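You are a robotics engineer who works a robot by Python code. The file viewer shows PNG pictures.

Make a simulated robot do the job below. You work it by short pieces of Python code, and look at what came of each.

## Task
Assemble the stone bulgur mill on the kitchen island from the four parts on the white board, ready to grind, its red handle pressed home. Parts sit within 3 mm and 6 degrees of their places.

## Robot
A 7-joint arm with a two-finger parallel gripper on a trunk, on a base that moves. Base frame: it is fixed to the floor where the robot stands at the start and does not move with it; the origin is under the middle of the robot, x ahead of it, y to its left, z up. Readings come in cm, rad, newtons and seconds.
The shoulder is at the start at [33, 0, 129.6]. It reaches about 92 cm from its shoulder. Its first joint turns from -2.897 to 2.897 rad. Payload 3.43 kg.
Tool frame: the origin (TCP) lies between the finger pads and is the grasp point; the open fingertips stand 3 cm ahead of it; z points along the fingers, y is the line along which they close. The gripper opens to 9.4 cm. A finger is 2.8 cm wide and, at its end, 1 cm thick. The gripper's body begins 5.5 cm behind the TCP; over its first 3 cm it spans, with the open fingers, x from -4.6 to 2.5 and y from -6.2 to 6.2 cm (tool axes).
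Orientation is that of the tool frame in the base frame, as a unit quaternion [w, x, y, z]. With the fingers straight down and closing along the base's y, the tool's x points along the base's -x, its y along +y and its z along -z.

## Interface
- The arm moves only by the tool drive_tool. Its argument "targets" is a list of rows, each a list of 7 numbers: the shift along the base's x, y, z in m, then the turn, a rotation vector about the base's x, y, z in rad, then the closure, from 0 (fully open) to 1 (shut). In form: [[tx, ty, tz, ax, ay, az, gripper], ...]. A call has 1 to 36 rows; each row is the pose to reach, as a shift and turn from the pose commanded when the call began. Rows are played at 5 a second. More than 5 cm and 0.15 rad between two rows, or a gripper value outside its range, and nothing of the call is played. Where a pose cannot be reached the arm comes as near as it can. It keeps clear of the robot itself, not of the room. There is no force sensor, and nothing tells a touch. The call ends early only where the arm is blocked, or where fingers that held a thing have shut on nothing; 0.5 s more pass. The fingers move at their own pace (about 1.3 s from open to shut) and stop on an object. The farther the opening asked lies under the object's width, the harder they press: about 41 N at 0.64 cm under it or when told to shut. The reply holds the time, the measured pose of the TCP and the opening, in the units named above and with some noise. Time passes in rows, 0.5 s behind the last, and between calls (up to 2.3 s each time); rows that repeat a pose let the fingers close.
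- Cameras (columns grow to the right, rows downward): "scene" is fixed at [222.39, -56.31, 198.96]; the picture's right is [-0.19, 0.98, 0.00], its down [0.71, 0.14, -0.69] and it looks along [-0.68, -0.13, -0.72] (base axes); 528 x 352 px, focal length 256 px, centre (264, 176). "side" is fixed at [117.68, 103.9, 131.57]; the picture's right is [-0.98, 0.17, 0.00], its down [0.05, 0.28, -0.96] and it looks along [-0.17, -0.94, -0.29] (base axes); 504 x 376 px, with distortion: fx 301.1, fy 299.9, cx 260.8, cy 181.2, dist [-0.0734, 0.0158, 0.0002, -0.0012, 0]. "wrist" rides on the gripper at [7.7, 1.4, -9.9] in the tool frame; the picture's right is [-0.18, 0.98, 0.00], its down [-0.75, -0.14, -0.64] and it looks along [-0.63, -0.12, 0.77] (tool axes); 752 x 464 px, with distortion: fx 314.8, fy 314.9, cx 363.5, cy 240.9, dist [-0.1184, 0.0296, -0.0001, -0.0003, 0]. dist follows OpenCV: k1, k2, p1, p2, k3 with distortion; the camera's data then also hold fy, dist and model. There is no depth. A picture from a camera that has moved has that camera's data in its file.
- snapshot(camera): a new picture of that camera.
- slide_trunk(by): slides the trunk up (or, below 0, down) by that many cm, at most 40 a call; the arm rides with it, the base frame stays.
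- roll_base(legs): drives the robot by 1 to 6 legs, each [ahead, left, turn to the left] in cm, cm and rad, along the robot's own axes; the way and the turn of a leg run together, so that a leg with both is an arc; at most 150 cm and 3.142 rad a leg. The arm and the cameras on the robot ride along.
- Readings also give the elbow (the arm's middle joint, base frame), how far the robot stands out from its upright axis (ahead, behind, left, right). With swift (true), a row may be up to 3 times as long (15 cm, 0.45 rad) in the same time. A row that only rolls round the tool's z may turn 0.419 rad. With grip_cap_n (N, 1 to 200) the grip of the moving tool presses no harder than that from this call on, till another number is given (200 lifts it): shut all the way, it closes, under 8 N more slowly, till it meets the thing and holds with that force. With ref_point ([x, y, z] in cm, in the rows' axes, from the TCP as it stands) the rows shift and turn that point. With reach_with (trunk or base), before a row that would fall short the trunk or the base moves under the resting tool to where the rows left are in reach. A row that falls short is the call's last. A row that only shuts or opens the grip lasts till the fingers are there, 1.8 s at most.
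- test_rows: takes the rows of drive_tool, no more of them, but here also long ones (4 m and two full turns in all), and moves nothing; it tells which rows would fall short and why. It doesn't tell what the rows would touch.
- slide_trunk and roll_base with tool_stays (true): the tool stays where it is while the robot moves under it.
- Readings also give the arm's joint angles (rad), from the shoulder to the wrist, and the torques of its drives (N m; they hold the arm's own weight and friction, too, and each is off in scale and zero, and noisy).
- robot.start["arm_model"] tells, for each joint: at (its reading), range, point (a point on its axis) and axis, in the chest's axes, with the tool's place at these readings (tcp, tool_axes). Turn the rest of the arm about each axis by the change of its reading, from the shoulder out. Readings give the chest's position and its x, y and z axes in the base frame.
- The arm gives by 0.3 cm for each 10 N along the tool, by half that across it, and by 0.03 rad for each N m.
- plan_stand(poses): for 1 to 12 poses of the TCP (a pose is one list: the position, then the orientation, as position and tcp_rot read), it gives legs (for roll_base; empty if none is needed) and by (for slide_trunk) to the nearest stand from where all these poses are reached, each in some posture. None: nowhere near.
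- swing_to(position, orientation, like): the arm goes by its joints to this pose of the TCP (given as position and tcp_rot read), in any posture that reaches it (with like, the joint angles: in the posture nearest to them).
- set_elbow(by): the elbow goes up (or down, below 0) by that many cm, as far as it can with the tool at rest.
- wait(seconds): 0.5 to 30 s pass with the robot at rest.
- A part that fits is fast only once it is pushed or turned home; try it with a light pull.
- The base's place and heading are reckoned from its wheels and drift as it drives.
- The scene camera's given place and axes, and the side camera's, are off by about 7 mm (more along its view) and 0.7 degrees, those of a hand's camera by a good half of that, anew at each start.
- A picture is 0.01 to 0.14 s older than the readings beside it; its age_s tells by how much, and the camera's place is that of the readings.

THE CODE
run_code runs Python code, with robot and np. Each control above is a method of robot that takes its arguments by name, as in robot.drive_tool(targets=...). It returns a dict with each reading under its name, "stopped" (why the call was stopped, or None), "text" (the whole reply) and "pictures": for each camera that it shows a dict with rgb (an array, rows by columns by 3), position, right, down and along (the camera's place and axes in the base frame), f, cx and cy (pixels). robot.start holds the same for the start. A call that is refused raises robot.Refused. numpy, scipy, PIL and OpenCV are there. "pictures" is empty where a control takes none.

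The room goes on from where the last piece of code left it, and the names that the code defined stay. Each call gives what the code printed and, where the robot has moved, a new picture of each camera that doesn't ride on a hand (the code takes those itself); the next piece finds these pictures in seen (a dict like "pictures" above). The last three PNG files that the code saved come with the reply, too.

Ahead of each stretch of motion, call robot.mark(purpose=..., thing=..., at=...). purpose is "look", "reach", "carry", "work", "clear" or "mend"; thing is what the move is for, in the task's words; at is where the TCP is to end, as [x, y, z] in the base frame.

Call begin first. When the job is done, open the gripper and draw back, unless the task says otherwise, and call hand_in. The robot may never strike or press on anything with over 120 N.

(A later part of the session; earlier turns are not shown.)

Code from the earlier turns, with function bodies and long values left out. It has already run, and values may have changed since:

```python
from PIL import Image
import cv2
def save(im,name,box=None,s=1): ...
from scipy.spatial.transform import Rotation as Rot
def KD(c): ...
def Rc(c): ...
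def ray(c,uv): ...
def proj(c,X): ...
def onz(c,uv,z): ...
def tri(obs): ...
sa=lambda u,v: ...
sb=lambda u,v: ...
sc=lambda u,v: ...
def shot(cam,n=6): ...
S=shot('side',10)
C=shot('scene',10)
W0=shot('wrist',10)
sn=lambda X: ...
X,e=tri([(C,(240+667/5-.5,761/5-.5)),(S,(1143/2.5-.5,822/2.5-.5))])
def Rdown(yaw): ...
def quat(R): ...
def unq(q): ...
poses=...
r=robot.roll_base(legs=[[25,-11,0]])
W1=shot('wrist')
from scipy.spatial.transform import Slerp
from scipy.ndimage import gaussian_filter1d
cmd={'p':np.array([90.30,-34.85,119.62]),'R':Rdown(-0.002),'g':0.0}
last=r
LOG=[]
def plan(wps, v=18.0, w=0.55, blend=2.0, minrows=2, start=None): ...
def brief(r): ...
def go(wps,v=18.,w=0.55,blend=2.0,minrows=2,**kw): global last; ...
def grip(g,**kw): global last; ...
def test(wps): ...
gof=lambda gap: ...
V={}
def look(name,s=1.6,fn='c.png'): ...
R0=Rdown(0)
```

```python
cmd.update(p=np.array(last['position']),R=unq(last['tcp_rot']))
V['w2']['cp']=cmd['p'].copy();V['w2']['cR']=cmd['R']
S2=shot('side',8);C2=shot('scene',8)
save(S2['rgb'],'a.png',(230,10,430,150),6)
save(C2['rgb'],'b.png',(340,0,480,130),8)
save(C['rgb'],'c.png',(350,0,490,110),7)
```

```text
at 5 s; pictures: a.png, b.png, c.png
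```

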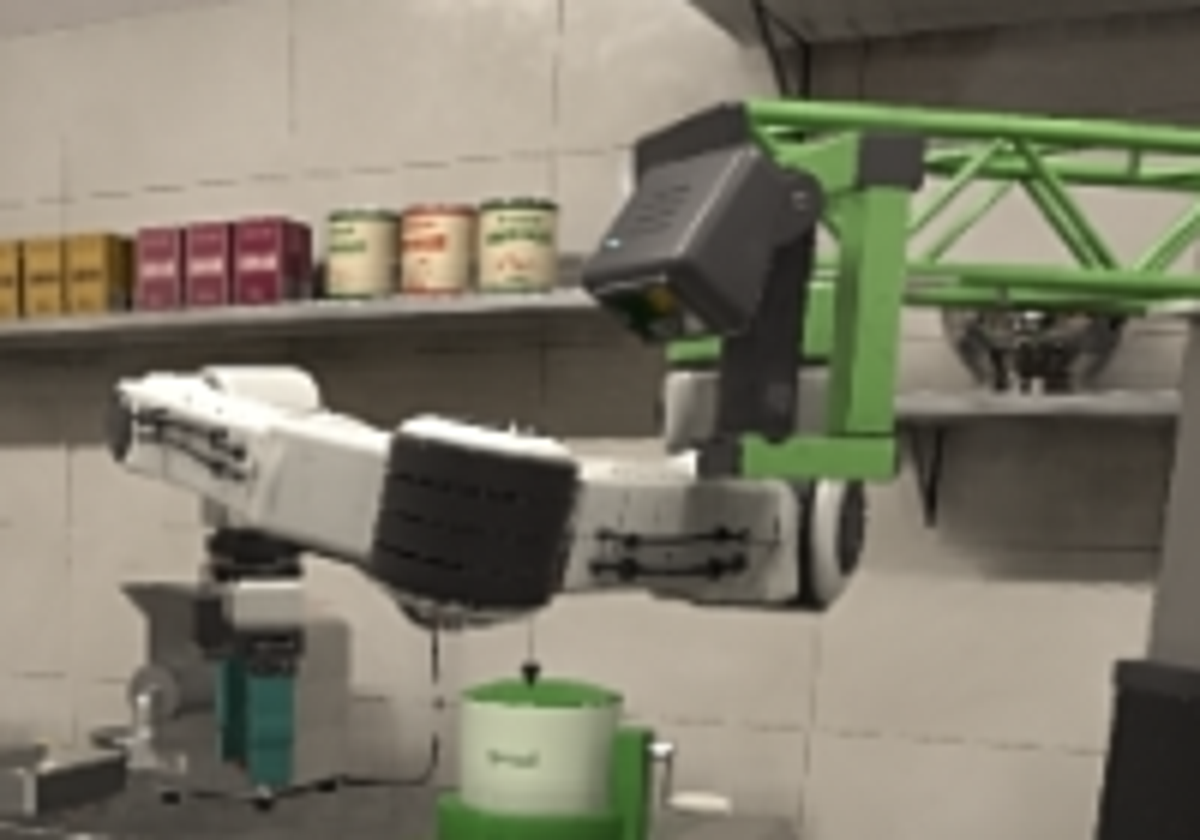

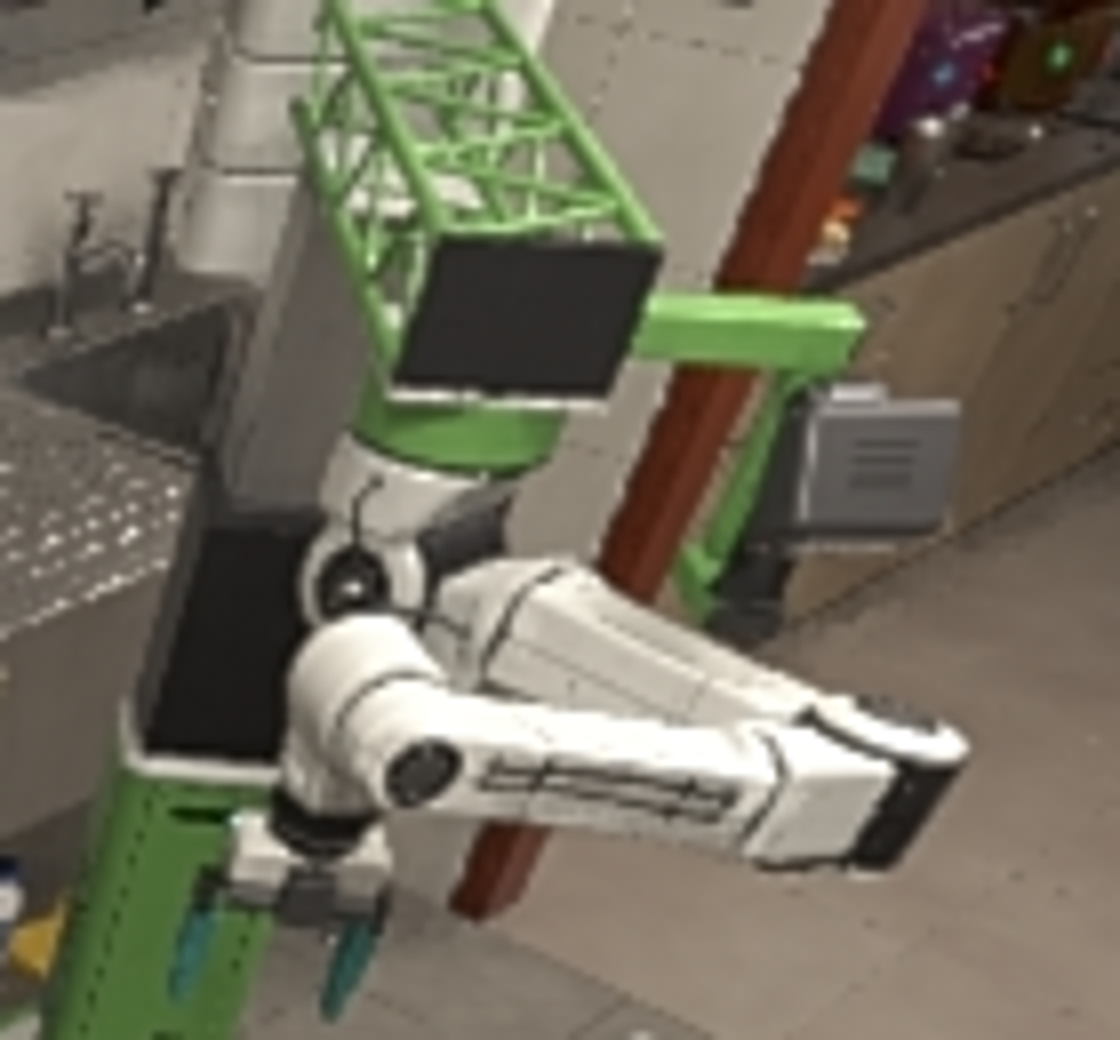

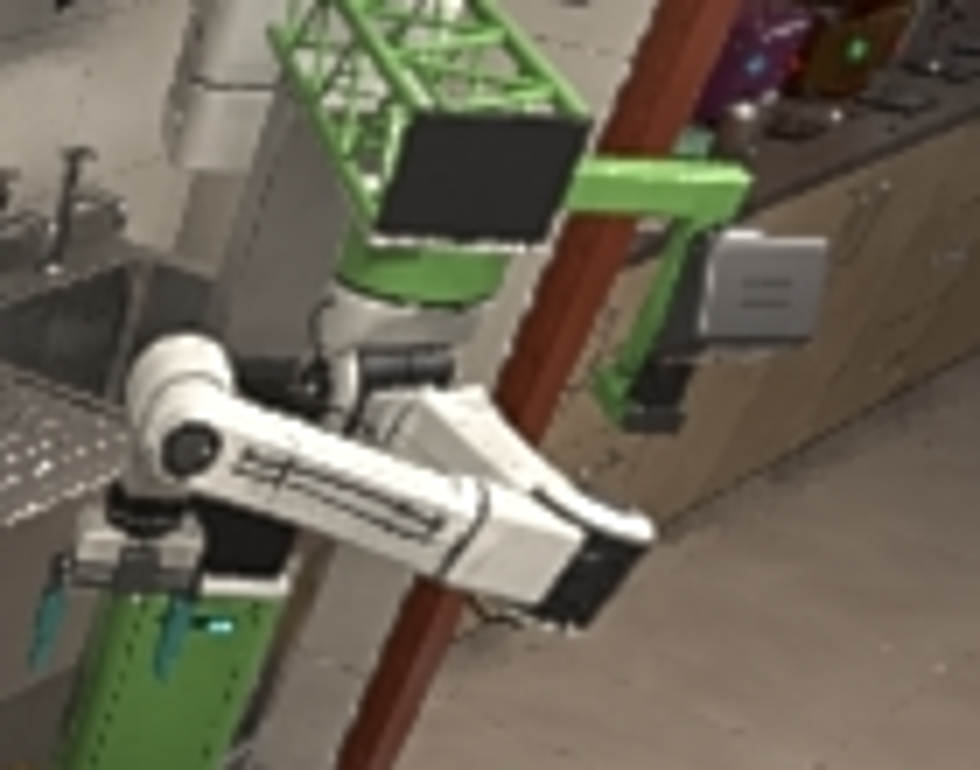

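```python
for nm,a,b in [('foot',(718,460),(745,618)),('greenfoot',(870,455),(692,565)),('top',(890,140),(850,310)),('elbowtop',(485,435),(885,718))]:
    X,e=tri([(S2,(230+a[0]/6-.5,10+a[1]/6-.5)),(C2,(340+b[0]/8-.5,b[1]/8-.5))]);print(nm,X,X-np.array(last['chest position']),e)
rows,_=plan([((90,-4,110),R0,0)],start={'p':np.array([90.30,-34.85,119.62]),'R':Rdown(-0.002),'g':0.0})
print(np.array(rows)[:,:3]*100+[90.30,-34.85,119.62])
print(V['w2']['position'],V['w2']['position']-V['w2']['tp'])
print(robot.snapshot(camera='wrist')['pictures']['wrist']['position'])
print(seen.keys())
```

```text
foot [ 70.928   8.008 134.787] [13.828 18.938  5.677] [array([ 1.4, -3.1]), array([-1.,  2.])]
greenfoot [ 61.353   6.986 134.791] [ 4.253 17.916  5.681] [array([ 0.7, -1.6]), array([-0.5,  1. ])]
top [ 62.581   8.733 151.691] [ 5.481 19.663 22.581] [array([ 1.3, -3.7]), array([-1.6,  2.3])]
elbowtop [ 85.927  12.359 135.627] [28.827 23.289  6.517] [array([ 1.3, -2.9]), array([-1. ,  1.9])]
[[ 90.294 -34.214 119.422]
 [ 90.275 -32.32  118.831]
 [ 90.246 -29.266 117.879]
 [ 90.214 -25.979 116.854]
 [ 90.182 -22.692 115.829]
 [ 90.15  -19.405 114.804]
 [ 90.118 -16.118 113.779]
 [ 90.086 -12.832 112.754]
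 [ 90.054  -9.545 111.729]
 [ 90.024  -6.5   110.779]
 [ 90.006  -4.621 110.194]
 [ 90.     -4.    110.   ]]
[ 82.41 -18.09 124.53] [-7.71  1.54  9.83]
[ 82.41 -18.09 124.53]
dict_keys(['scene', 'side'])
at 5 s; pictures: none, as the robot has not moved
```

```python
AM=robot.start['arm_model']
def fk(q):
    R=np.eye(3);t=np.zeros(3);pts=[];axs=[]
    for i in range(7):
        p=np.array(AM['point'][i]);a=np.array(AM['axis'][i]);a=a/np.linalg.norm(a)
        pts.append(R@p+t);axs.append(R@a)
        Ri=Rot.from_rotvec(a*(q[i]-AM['at'][i])).as_matrix()
        t=t+R@(p-Ri@p);R=R@Ri
    return R@np.array(AM['tcp'])+t,Rot.from_matrix(R@np.array(AM['tool_axes']).T),np.array(pts),np.array(axs)
def jac(q):
    p,R,pts,axs=fk(q);return np.r_[np.cross(axs,(p-pts)/100).T,axs.T]
def simik(q,p,R,chest):
    q=np.array(q,float)
    for i in range(400):
        pp,RR,_,_=fk(q);e=np.r_[(np.array(p)-chest-pp)/100,(R*RR.inv()).as_rotvec()]
        n=max(np.linalg.norm(e[:3])/.01,np.linalg.norm(e[3:])/.03,1)
        if np.linalg.norm(e)<1e-5:break
        q+=np.linalg.pinv(jac(q))@e/n
    return q
ch=np.array(last['chest position'])
print(fk(last['joint angles'])[0]+ch,last['position'])
print(simik(AM['at'],last['position'],R0,ch),last['joint angles'])
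q=np.array(last['joint angles']);z0=fk(q)[2][3][2]
while fk(q)[2][3][2]>z0-8:
    n=np.linalg.svd(jac(q))[2][-1];n*=-np.sign(n[1]);q+=n*.002
print(q,fk(q)[2][3])
for p,R in [((90,-4,109),R0),((89,13,104),R0),((89,13,96),R0),((109,1.7,105),R0),((109,1.7,96),R0),((96,27,104),R0),((96,27,90),R0),((72,30,100),Rdown(-.65)),((72,30,90),Rdown(-.65)),((81,20,108),R0)]:
    q=simik(q,p,R,ch);print(p,q,fk(q)[2][3])
```

```text
[ 90.167 -19.674 114.725] [90.12, -19.63, 114.7]
[-0.759  1.462  1.313  2.134 -1.617 -1.847 -1.368] [-0.785, 1.569, 1.388, 2.133, -1.67, -1.723, -1.342]
[-0.718  1.335  1.215  2.132 -1.554 -1.991 -1.355] [29.687 21.28  -7.354]
(90, -4, 109) [-1.23   1.215  1.313  2.172 -1.405 -1.976 -0.862] [ 15.146  31.867 -11.995]
(89, 13, 104) [-1.623  1.196  1.4    1.959 -1.276 -1.86  -0.261] [  1.869  34.906 -12.944]
(89, 13, 96) [-1.67   1.095  1.542  1.911 -1.127 -1.749 -0.194] [  0.441  33.242 -16.854]
(109, 1.7, 105) [-0.972  1.267  1.281  1.443 -1.224 -1.806 -0.385] [ 23.077  27.484 -10.027]
(109, 1.7, 96) [-0.986  1.15   1.371  1.391 -1.119 -1.676 -0.338] [ 21.9    26.458 -14.444]
(96, 27, 104) [-1.495  1.286  1.322  1.398 -1.242 -1.757  0.164] [ 6.306 35.486 -9.506]
(96, 27, 90) [-1.494  1.108  1.445  1.273 -1.093 -1.548  0.244] [  6.269  33.014 -16.119]
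(72, 30, 100) [-2.162  1.28   1.547  1.806 -1.293 -1.66   1.023] [-16.742  31.616 -10.523]
(72, 30, 90) [-2.175  1.153  1.685  1.705 -1.141 -1.522  1.085] [-16.114  29.875 -15.432]
(81, 20, 108) [-1.879  1.257  1.339  1.991 -1.366 -1.902 -0.041] [ -7.317  34.99  -10.596]
at 5 s; pictures: none, as the robot has not moved
```

```python
robot.mark(purpose='mend',thing='steel pin of the mill',at=[float(x) for x in last['position']])
last=robot.slide_trunk(by=11,tool_stays=True);print(last['text'])
print(np.array(last['elbow'])-last['chest position'])
```

```text
clock: 5.5
position: [90.33, -19.57, 114.61]
tcp_rot: [-0.001, 0.004, 1.0, -0.003]
finger_gap: 9.42
joint angles: [-0.789, 1.562, 1.391, 2.131, -1.662, -1.723, -1.34]
joint torques: [-0.05, 17.71, -5.87, -0.34, -0.84, 0.19, 0.0]
elbow: [85.83, 12.53, 129.56]
trunk travel left (down, up): [-48.9, 12.1]
robot x, y, heading: [23.98, -10.87, -0.002]
stands out: [77.0, 45.0, 33.1, 29.7]
chest position: [57.18, -10.88, 129.33]
chest axes: [[1.0, -0.0016, -0.0001], [0.0016, 1.0, 0.0], [0.0001, 0.0, 1.0]]
stopped: the arm was blocked (arm near the robot's body); the commanded pose is now the measured one
[28.65 23.41  0.23]
at 6 s; pictures: scene, side
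```

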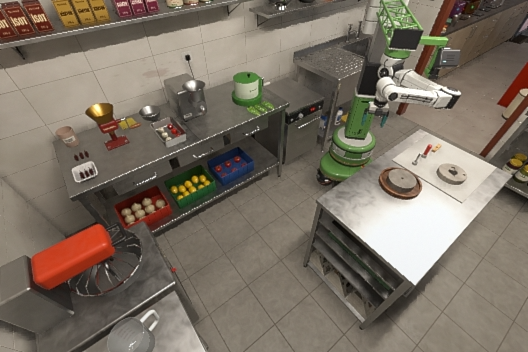

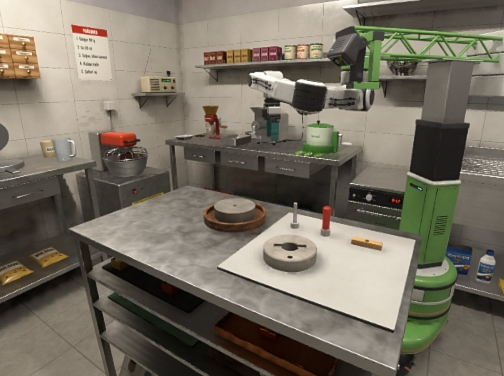

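```python
cmd.update(p=np.array(last['position']),R=unq(last['tcp_rot']))
try:
    last=robot.set_elbow(by=-7);print(last['text'])
    print(np.array(last['elbow'])-last['chest position'])
except robot.Refused as e: print('refused',e)
```

```text
clock: 6.4
position: [90.36, -19.55, 114.57]
tcp_rot: [-0.001, 0.004, 1.0, -0.004]
finger_gap: 9.42
joint angles: [-0.738, 1.354, 1.25, 2.131, -1.555, -1.948, -1.349]
joint torques: [0.22, 19.25, -5.79, 1.19, -0.82, 0.06, 0.01]
elbow: [86.42, 10.95, 122.72]
trunk travel left (down, up): [-48.9, 12.1]
robot x, y, heading: [23.98, -10.87, -0.002]
stands out: [77.1, 45.0, 33.1, 29.7]
chest position: [57.09, -10.98, 129.64]
chest axes: [[1.0, -0.0016, -0.0002], [0.0016, 1.0, -0.0001], [0.0002, 0.0001, 1.0]]
[29.33 21.93 -6.92]
at 6 s; pictures: scene, side
```

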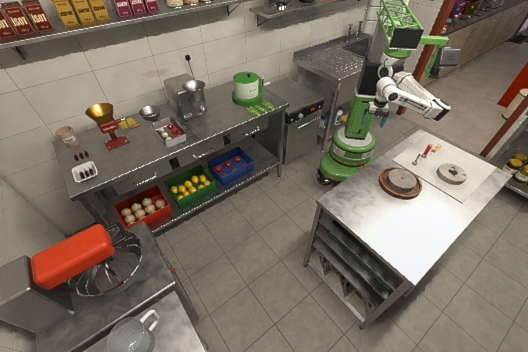

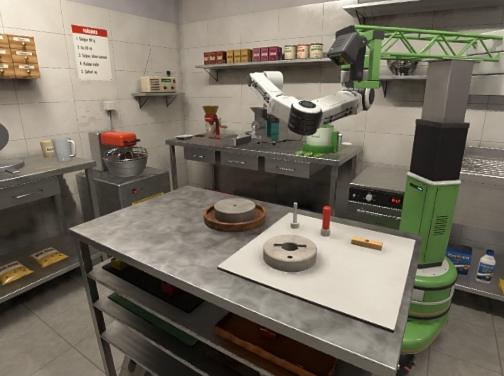

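```python
last=robot.slide_trunk(by=10.5,tool_stays=True);print(last['text'])
print(np.array(last['elbow'])-last['chest position'])
```

```text
clock: 8.5
position: [90.34, -19.59, 114.61]
tcp_rot: [-0.001, 0.005, 1.0, -0.003]
finger_gap: 9.42
joint angles: [-0.815, 1.206, 1.466, 2.143, -1.314, -1.845, -1.265]
joint torques: [-0.44, 17.41, -5.69, 2.55, -0.97, 0.14, 0.07]
elbow: [83.73, 11.81, 126.77]
trunk travel left (down, up): [-59.4, 1.6]
robot x, y, heading: [23.98, -10.87, -0.002]
stands out: [77.1, 45.0, 33.1, 29.7]
chest position: [57.04, -10.98, 139.94]
chest axes: [[1.0, -0.0016, -0.0002], [0.0016, 1.0, 0.0], [0.0002, 0.0, 1.0]]
[ 26.69  22.79 -13.17]
at 9 s; pictures: scene, side
```

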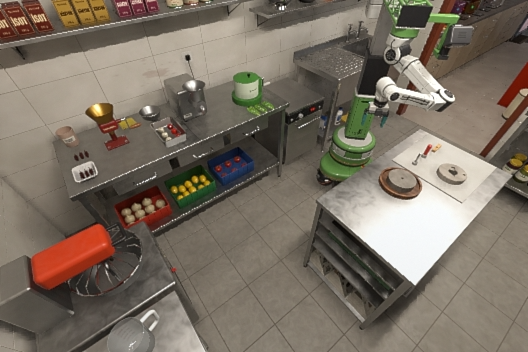

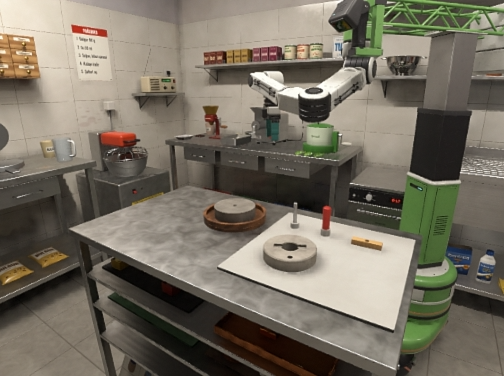

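```python
def go(wps,v=16.,w=0.55,blend=2.0,minrows=2,**kw):
    global last
    rows,end=plan(wps,v,w,blend,minrows)
    r=robot.drive_tool(targets=rows,**kw);cmd.update(end);last=r
    brief(r)
    if r['stopped']:
        print(r['text']);cmd.update(p=np.array(r['position']),R=unq(r['tcp_rot']))
    LOG.append((dict(cmd),{k:v for k,v in r.items() if k!='pictures'}))
    return r
robot.mark(purpose='reach',thing='steel pin of the mill',at=[89.1,12.9,97])
go([((89.5,-3,108.5),R0,0)],v=13)
look('w3',fn='a.png')
```

```text
t 11.0 pos [89.47, -3.05, 108.42] err [-0.03 -0.05 -0.08] rerr [ 0.002  0.006 -0.002] gap 9.42 stopped None
   q [-1.333, 1.306, 1.726, 2.128, -1.267, -1.585, -0.813] tau [0.34, 16.86, -6.37, 3.25, -0.97, -0.1, -0.03] elbow [69.2, 22.68, 129.3] chest [57.07, -10.94, 139.94]
at 11 s; pictures: scene, side, a.png
```

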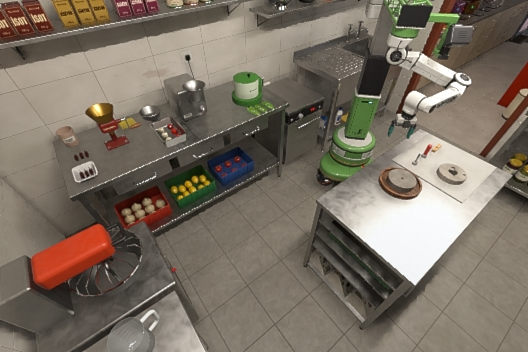

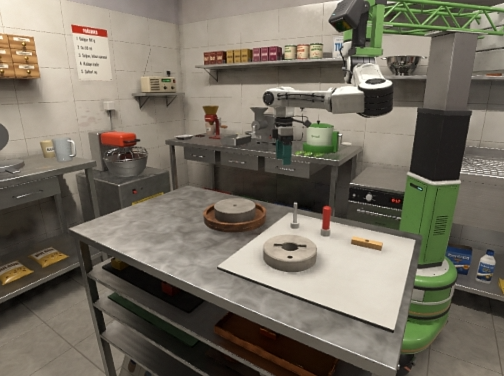

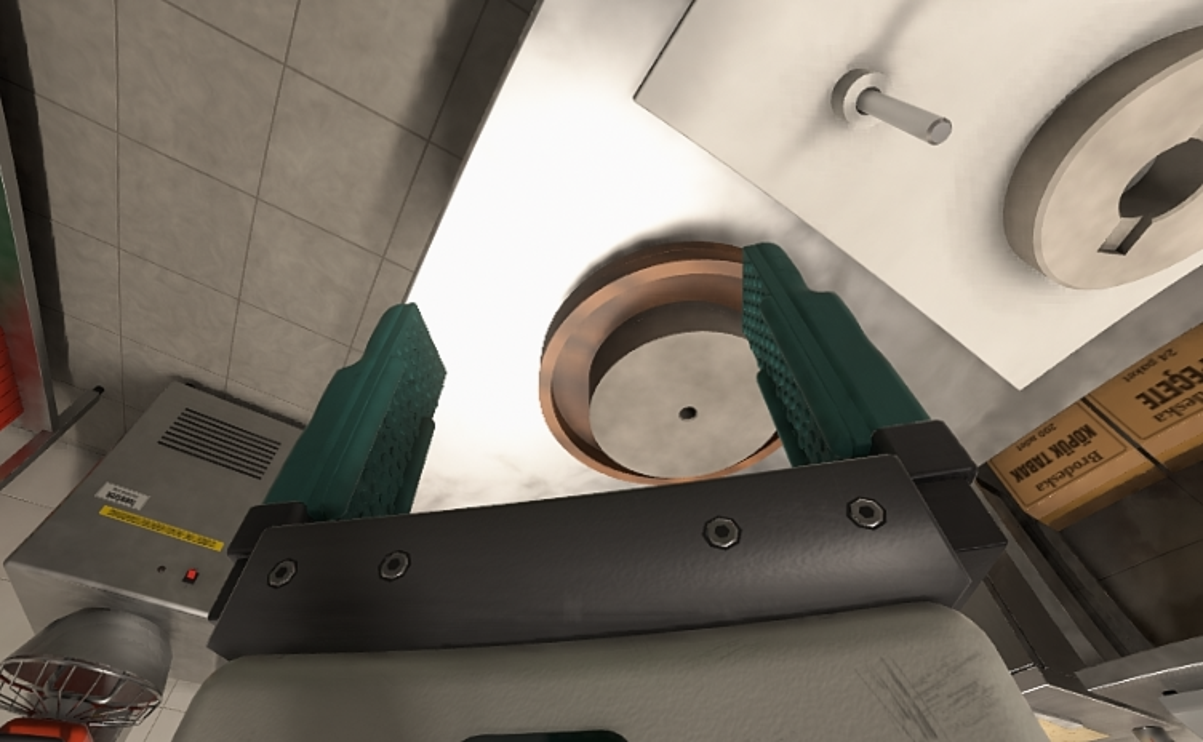

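```python
S2=shot('side',8);C2=shot('scene',8)
save(S2['rgb'],'a.png',(250,0,450,140),6)
save(C2['rgb'],'b.png',(360,0,500,130),8)
s16=lambda u,v:(u/1.6-.5,v/1.6-.5)
print('hole',tri([(V['w1'],s16(1009.5,273.5)),(V['w2'],s16(879,325.5)),(V['w3'],s16(688,413))]))
print('bc1',tri([(V['w2'],s16(872,27)),(V['w3'],s16(636,100))]))
print('bc2',tri([(V['w2'],s16(1154,317)),(V['w3'],s16(1021,389))]))
print('collar',tri([(V['w2'],s16(1092,23)),(V['w3'],s16(869,100))]))
print(onz(V['w3'],s16(939,131),96))
save(V['w3']['rgb'],'c.png',(500,0,752,200),4.5)
```

```text
hole (array([108.37 ,   1.375,  90.855]), [array([-0.1, -0.3]), array([0.2, 0.4]), array([-0. , -0.1])])
bc1 (array([87.504,  0.43 , 85.612]), [array([0.1, 1.2]), array([-0.3, -1.3])])
bc2 (array([116.471,  33.237,  85.601]), [array([0.1, 0.1]), array([-0. , -0.1])])
collar (array([89.098, 13.217, 88.15 ]), [array([-0.,  0.]), array([-0., -0.])])
[88.883 12.675 96.   ]
at 11 s; pictures: a.png, b.png, c.png
```

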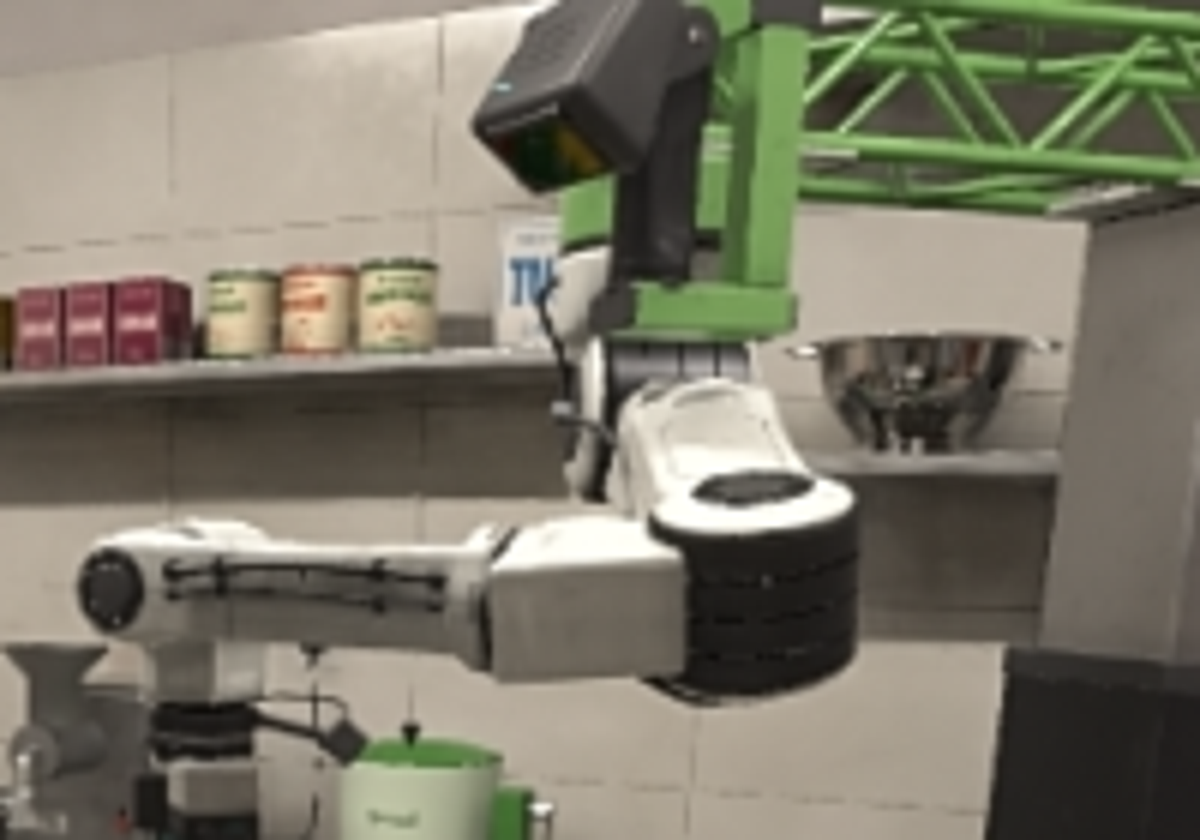

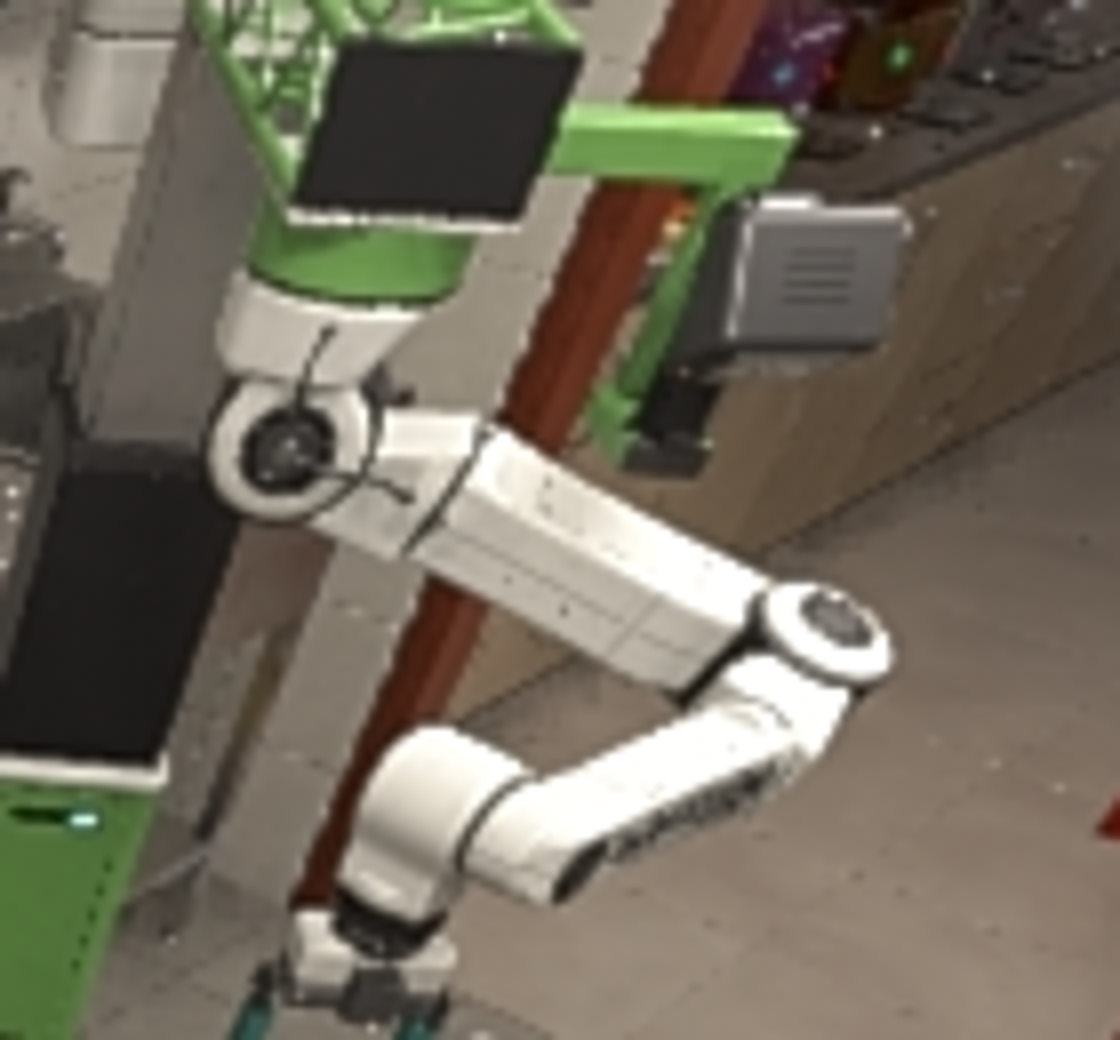

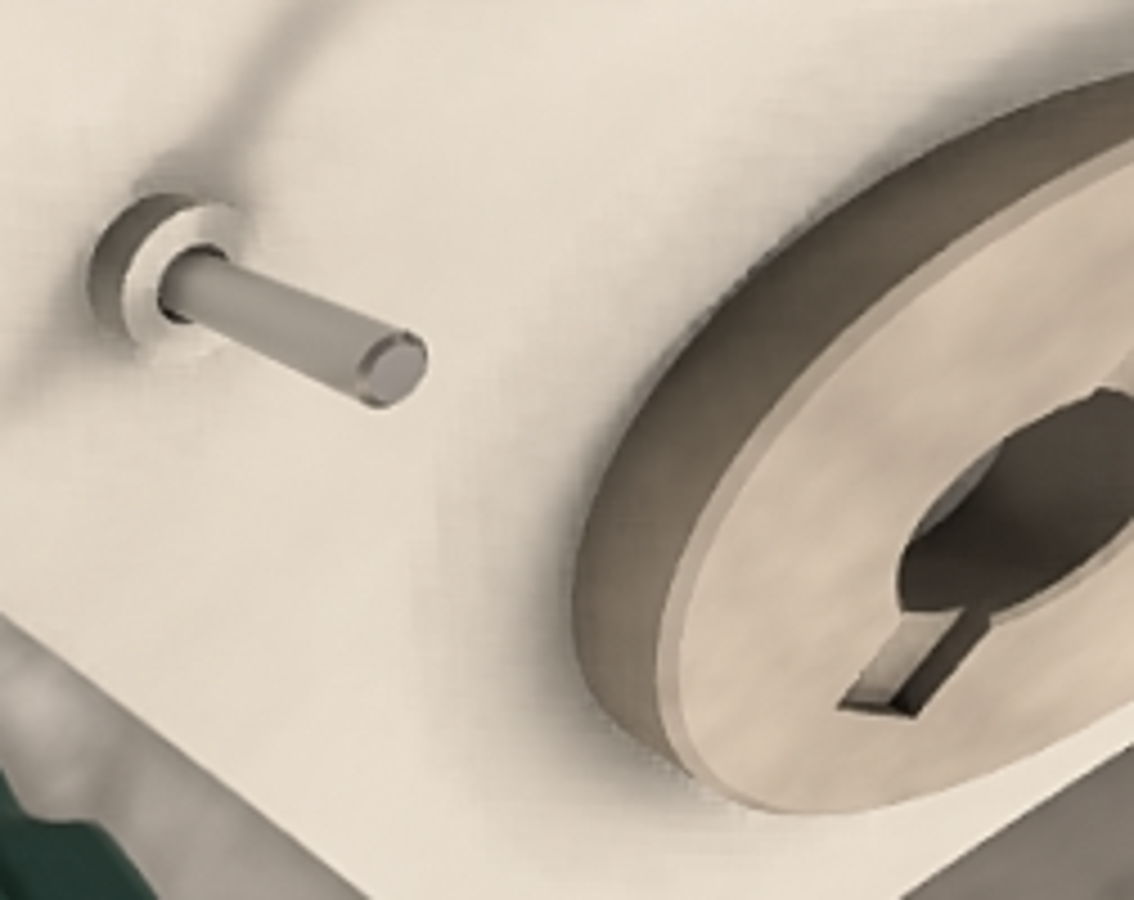

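```python
go([((89,13,102),R0,gof(4.0))],v=14)
look('w4',fn='a.png')
```

```text
t 13.1 pos [88.82, 13.1, 102.0] err [-0.18  0.1   0.  ] rerr [ 0.     0.002 -0.004] gap 4.15 stopped None
   q [-1.628, 1.307, 1.834, 1.841, -1.244, -1.398, -0.276] tau [-0.29, 18.93, -6.57, 3.37, -0.8, 0.1, 0.0] elbow [58.42, 24.7, 129.38] chest [57.07, -10.93, 139.96]
at 13 s; pictures: scene, side, a.png
```

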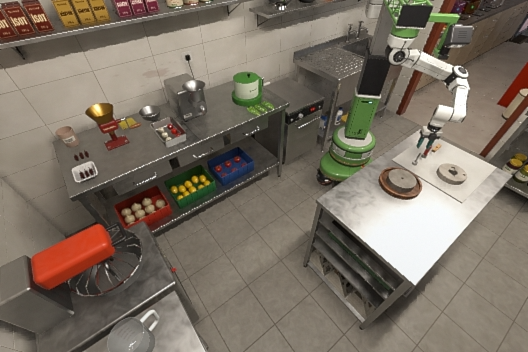

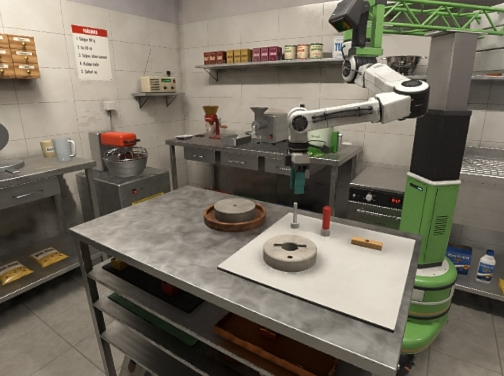

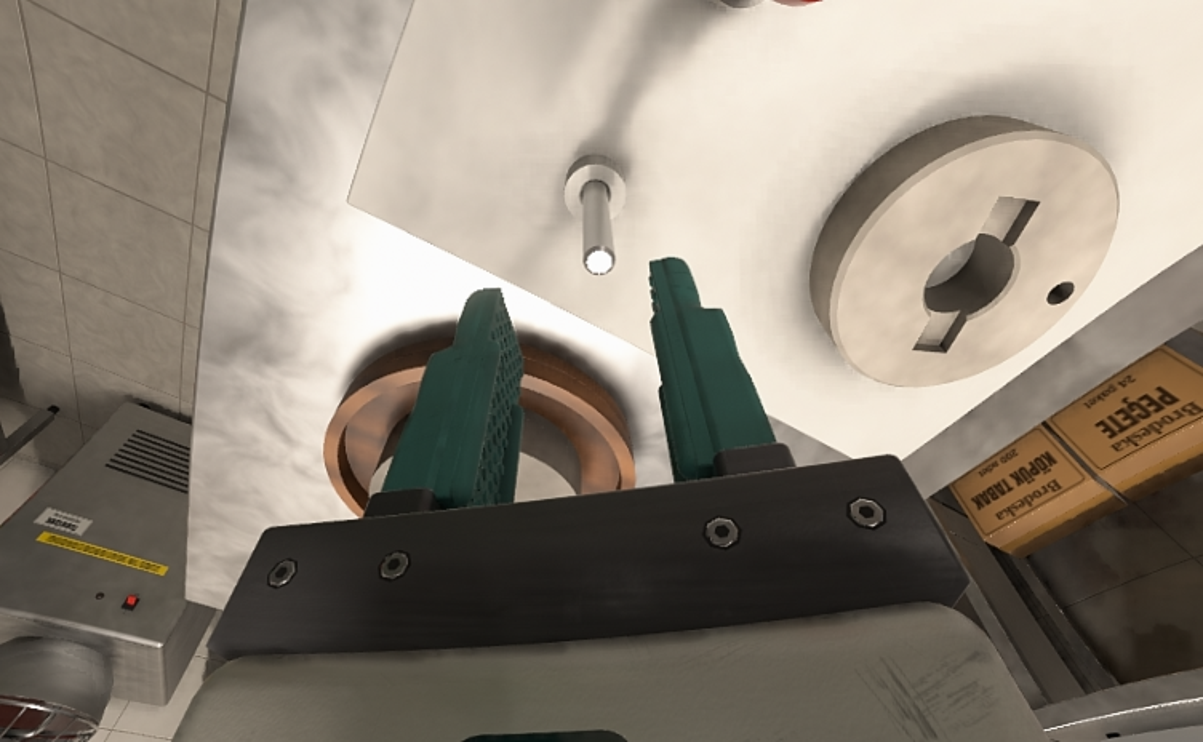

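```python
save(V['w4']['rgb'],'a.png',(495,60,710,250),5)
save(V['w4']['rgb'],'b.png',(240,80,500,330),4)
save(V['w4']['side']['rgb'],'c.png',(250,130,350,280),7)
print('pintop',tri([(V['w3'],(500+394/4.5-.5,370/4.5-.5)),(V['w4'],s16(599,261))]))
print('bc1',tri([(V['w2'],s16(872,27)),(V['w3'],s16(636,100)),(V['w4'],s16(347,202))]))
print('slot',tri([(V['w3'],(500+836/4.5-.5,708/4.5-.5)),(V['w4'],s16(912,349))]))
print('slot',tri([(V['w3'],(500+915/4.5-.5,717/4.5-.5)),(V['w4'],s16(946,353))]))
for k,c in V.items():
    print(k,c['tR'].inv().apply(c['position']-c['tp']),(c['tR'].inv()*Rot.from_matrix(Rc(c).T)).as_rotvec(), c['cR'].inv().apply(c['position']-c['cp']))
```

```text
pintop (array([89.325, 13.573, 94.685]), [array([-0. , -0.1]), array([0. , 0.1])])
bc1 (array([87.497,  0.401, 85.71 ]), [array([0.3, 1.2]), array([-0.5, -1.1]), array([ 0. , -0.2])])
slot (array([100.643,  30.526,  89.   ]), [array([0.2, 0.2]), array([-0.1, -0.2])])
slot (array([101.249,  32.715,  89.046]), [array([0.5, 0.5]), array([-0.4, -0.6])])
w1 [  7.816   1.439 -10.079] [-0.505 -0.603  1.676] [  7.823   1.514 -10.08 ]
w2 [ 7.747  1.408 -9.82 ] [-0.505 -0.611  1.677] [ 7.747  1.408 -9.82 ]
w3 [ 7.723  1.395 -9.931] [-0.507 -0.613  1.673] [ 7.69  1.34 -9.9 ]
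w4 [  7.886   1.399 -10.004] [-0.507 -0.609  1.675] [  8.04   1.53 -10.02]
at 13 s; pictures: a.png, b.png, c.png
```

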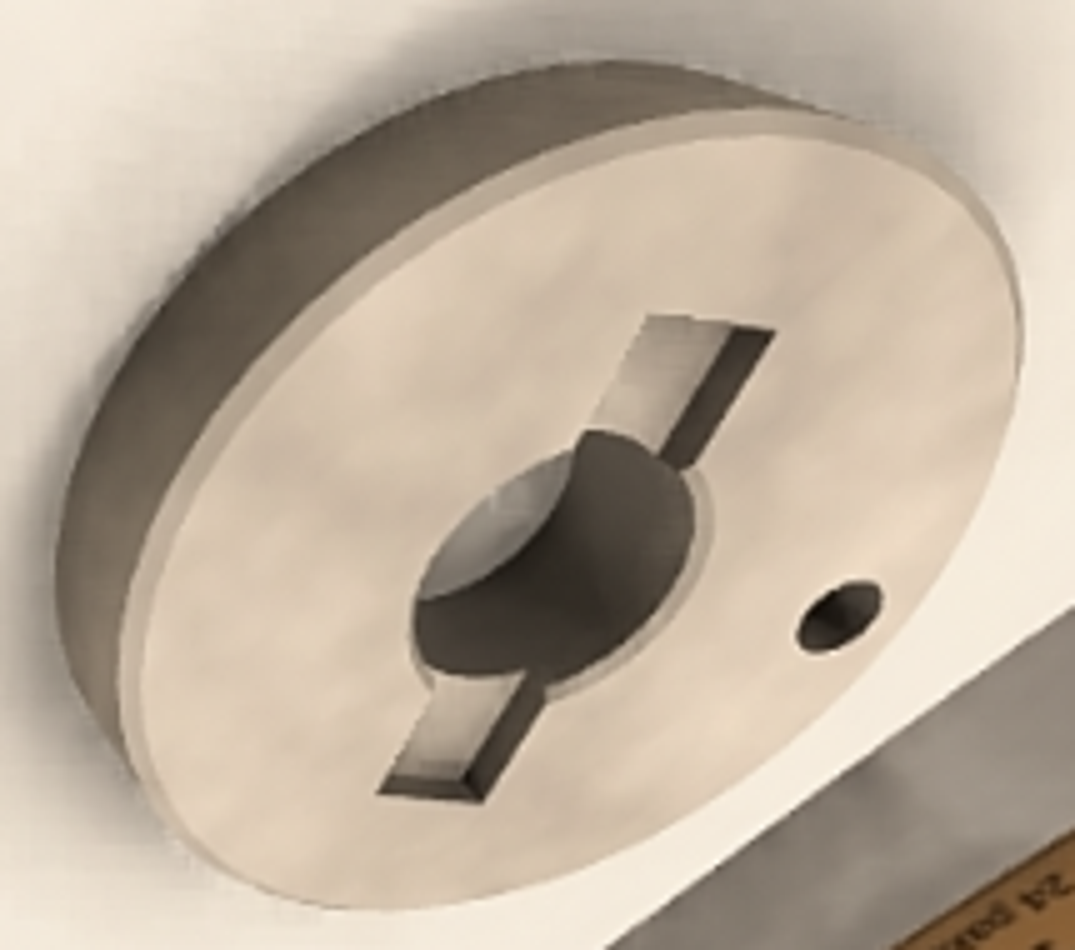

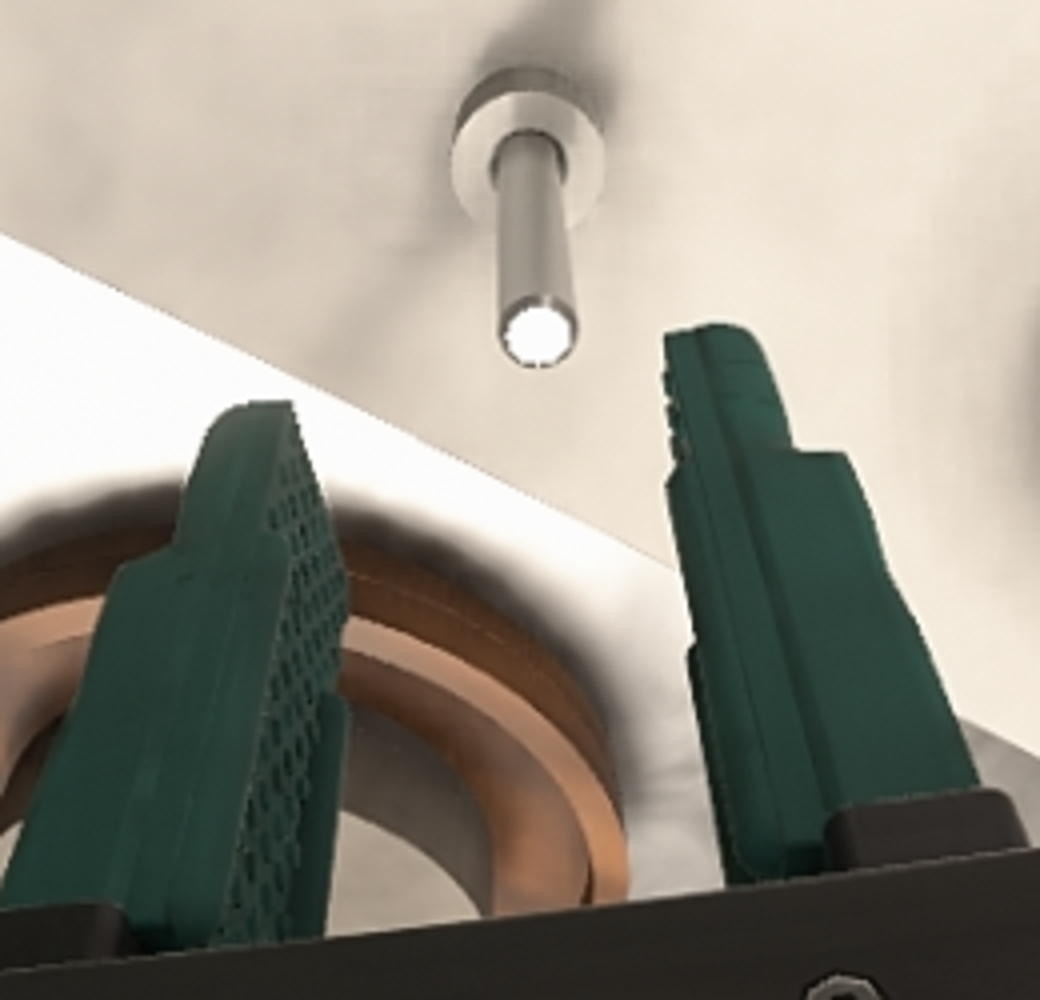

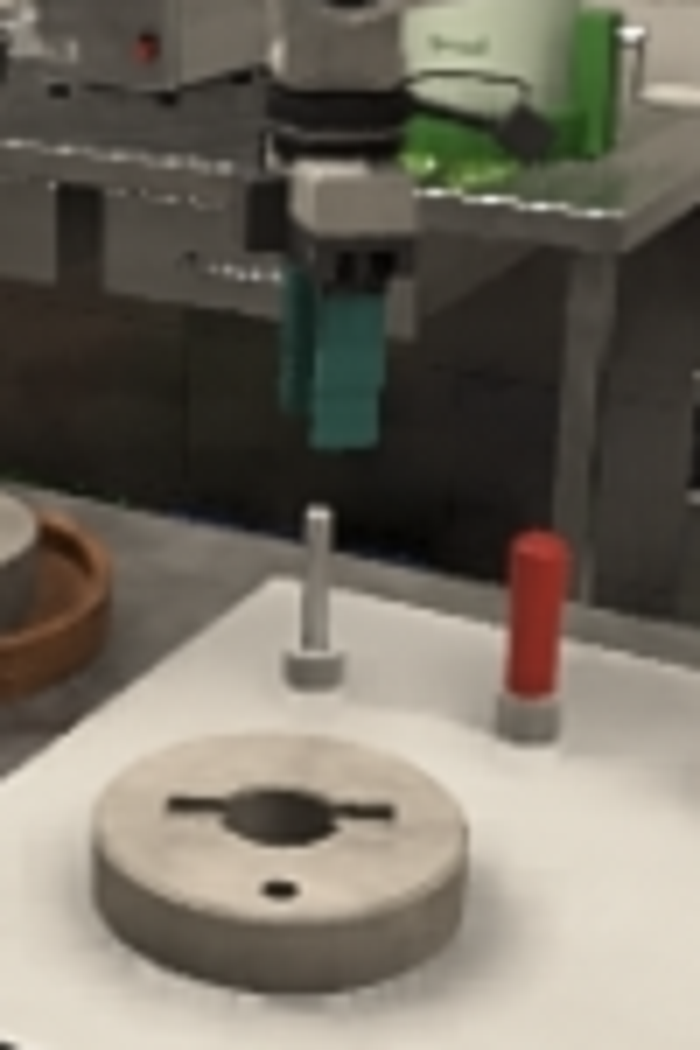

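```python
def zoom(im,box,s,gamma=1.0,grid=10,curves=None):
    x0,y0,x1,y1=box
    a=(255*(im[y0:y1,x0:x1]/255.)**gamma).astype(np.uint8)
    a=cv2.resize(a,None,fx=s,fy=s,interpolation=cv2.INTER_CUBIC)
    if grid:
        for x in range(-(-x0//grid)*grid,x1,grid):
            X=int((x-x0+.5)*s);cv2.line(a,(X,0),(X,8),(255,0,0),1);cv2.putText(a,str(x),(X-12,20),0,.38,(255,0,0),1)
        for y in range(-(-y0//grid)*grid,y1,grid):
            Y=int((y-y0+.5)*s);cv2.line(a,(0,Y),(8,Y),(255,0,0),1);cv2.putText(a,str(y),(10,Y+4),0,.38,(255,0,0),1)
    for cu in curves or []:
        pts,col=cu[:2]
        q=((np.atleast_2d(pts)-[x0,y0]+.5)*s-.5)
        if len(cu)>2: cv2.polylines(a,[np.round(q*16).astype(np.int32)],False,col,1,cv2.LINE_AA,4)
        else:
            for p in q: cv2.circle(a,(int(round(p[0]*16)),int(round(p[1]*16))),20,col,-1,cv2.LINE_AA,4)
    return a
def sv(fn,*ims):
    h=max(i.shape[0] for i in ims)
    Image.fromarray(np.hstack([np.pad(i,((0,h-i.shape[0]),(0,4),(0,0))) for i in ims])).save(fn)
HE0t=np.array([7.72,1.41,-9.92]);HE0R=Rot.concatenate([c['tR'].inv()*Rot.from_matrix(Rc(c).T) for c in V.values()]).mean()
print(HE0R.as_matrix().T)
def mkcam(p,R,t=None,Rh=None):
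    t=HE0t if t is None else t;Rh=HE0R if Rh is None else Rh
    M=(R*Rh).as_matrix()
    return dict(position=p+R.apply(t),right=M[:,0],down=M[:,1],along=M[:,2],f=W0['f'],fy=W0['fy'],cx=W0['cx'],cy=W0['cy'],dist=W0['dist'])
TC=mkcam(np.zeros(3),Rot.identity())
def fing(gap,cam):
    out=[]
    for sg in(-1,1):
        y=sg*gap/2
        out.append((proj(cam,np.r_[np.linspace([1.4,y,-3],[1.4,y,3],9),np.linspace([-1.4,y,3],[-1.4,y,-3],9)]),(255,255,0),1))
    return out
sv('a.png',zoom(V['w3']['rgb'],(195,180,295,330),6,.6,curves=fing(9.42,TC)),zoom(V['w3']['rgb'],(450,140,560,300),6,.6,curves=fing(9.42,TC)))
sv('b.png',zoom(V['w4']['rgb'],(240,170,340,320),6,.6,curves=fing(4.15,TC)),zoom(V['w4']['rgb'],(390,150,500,310),6,.6,curves=fing(4.15,TC)))
```

```text
[[-0.183  0.983  0.   ]
 [-0.754 -0.14  -0.642]
 [-0.631 -0.118  0.767]]
at 13 s; pictures: a.png, b.png
```

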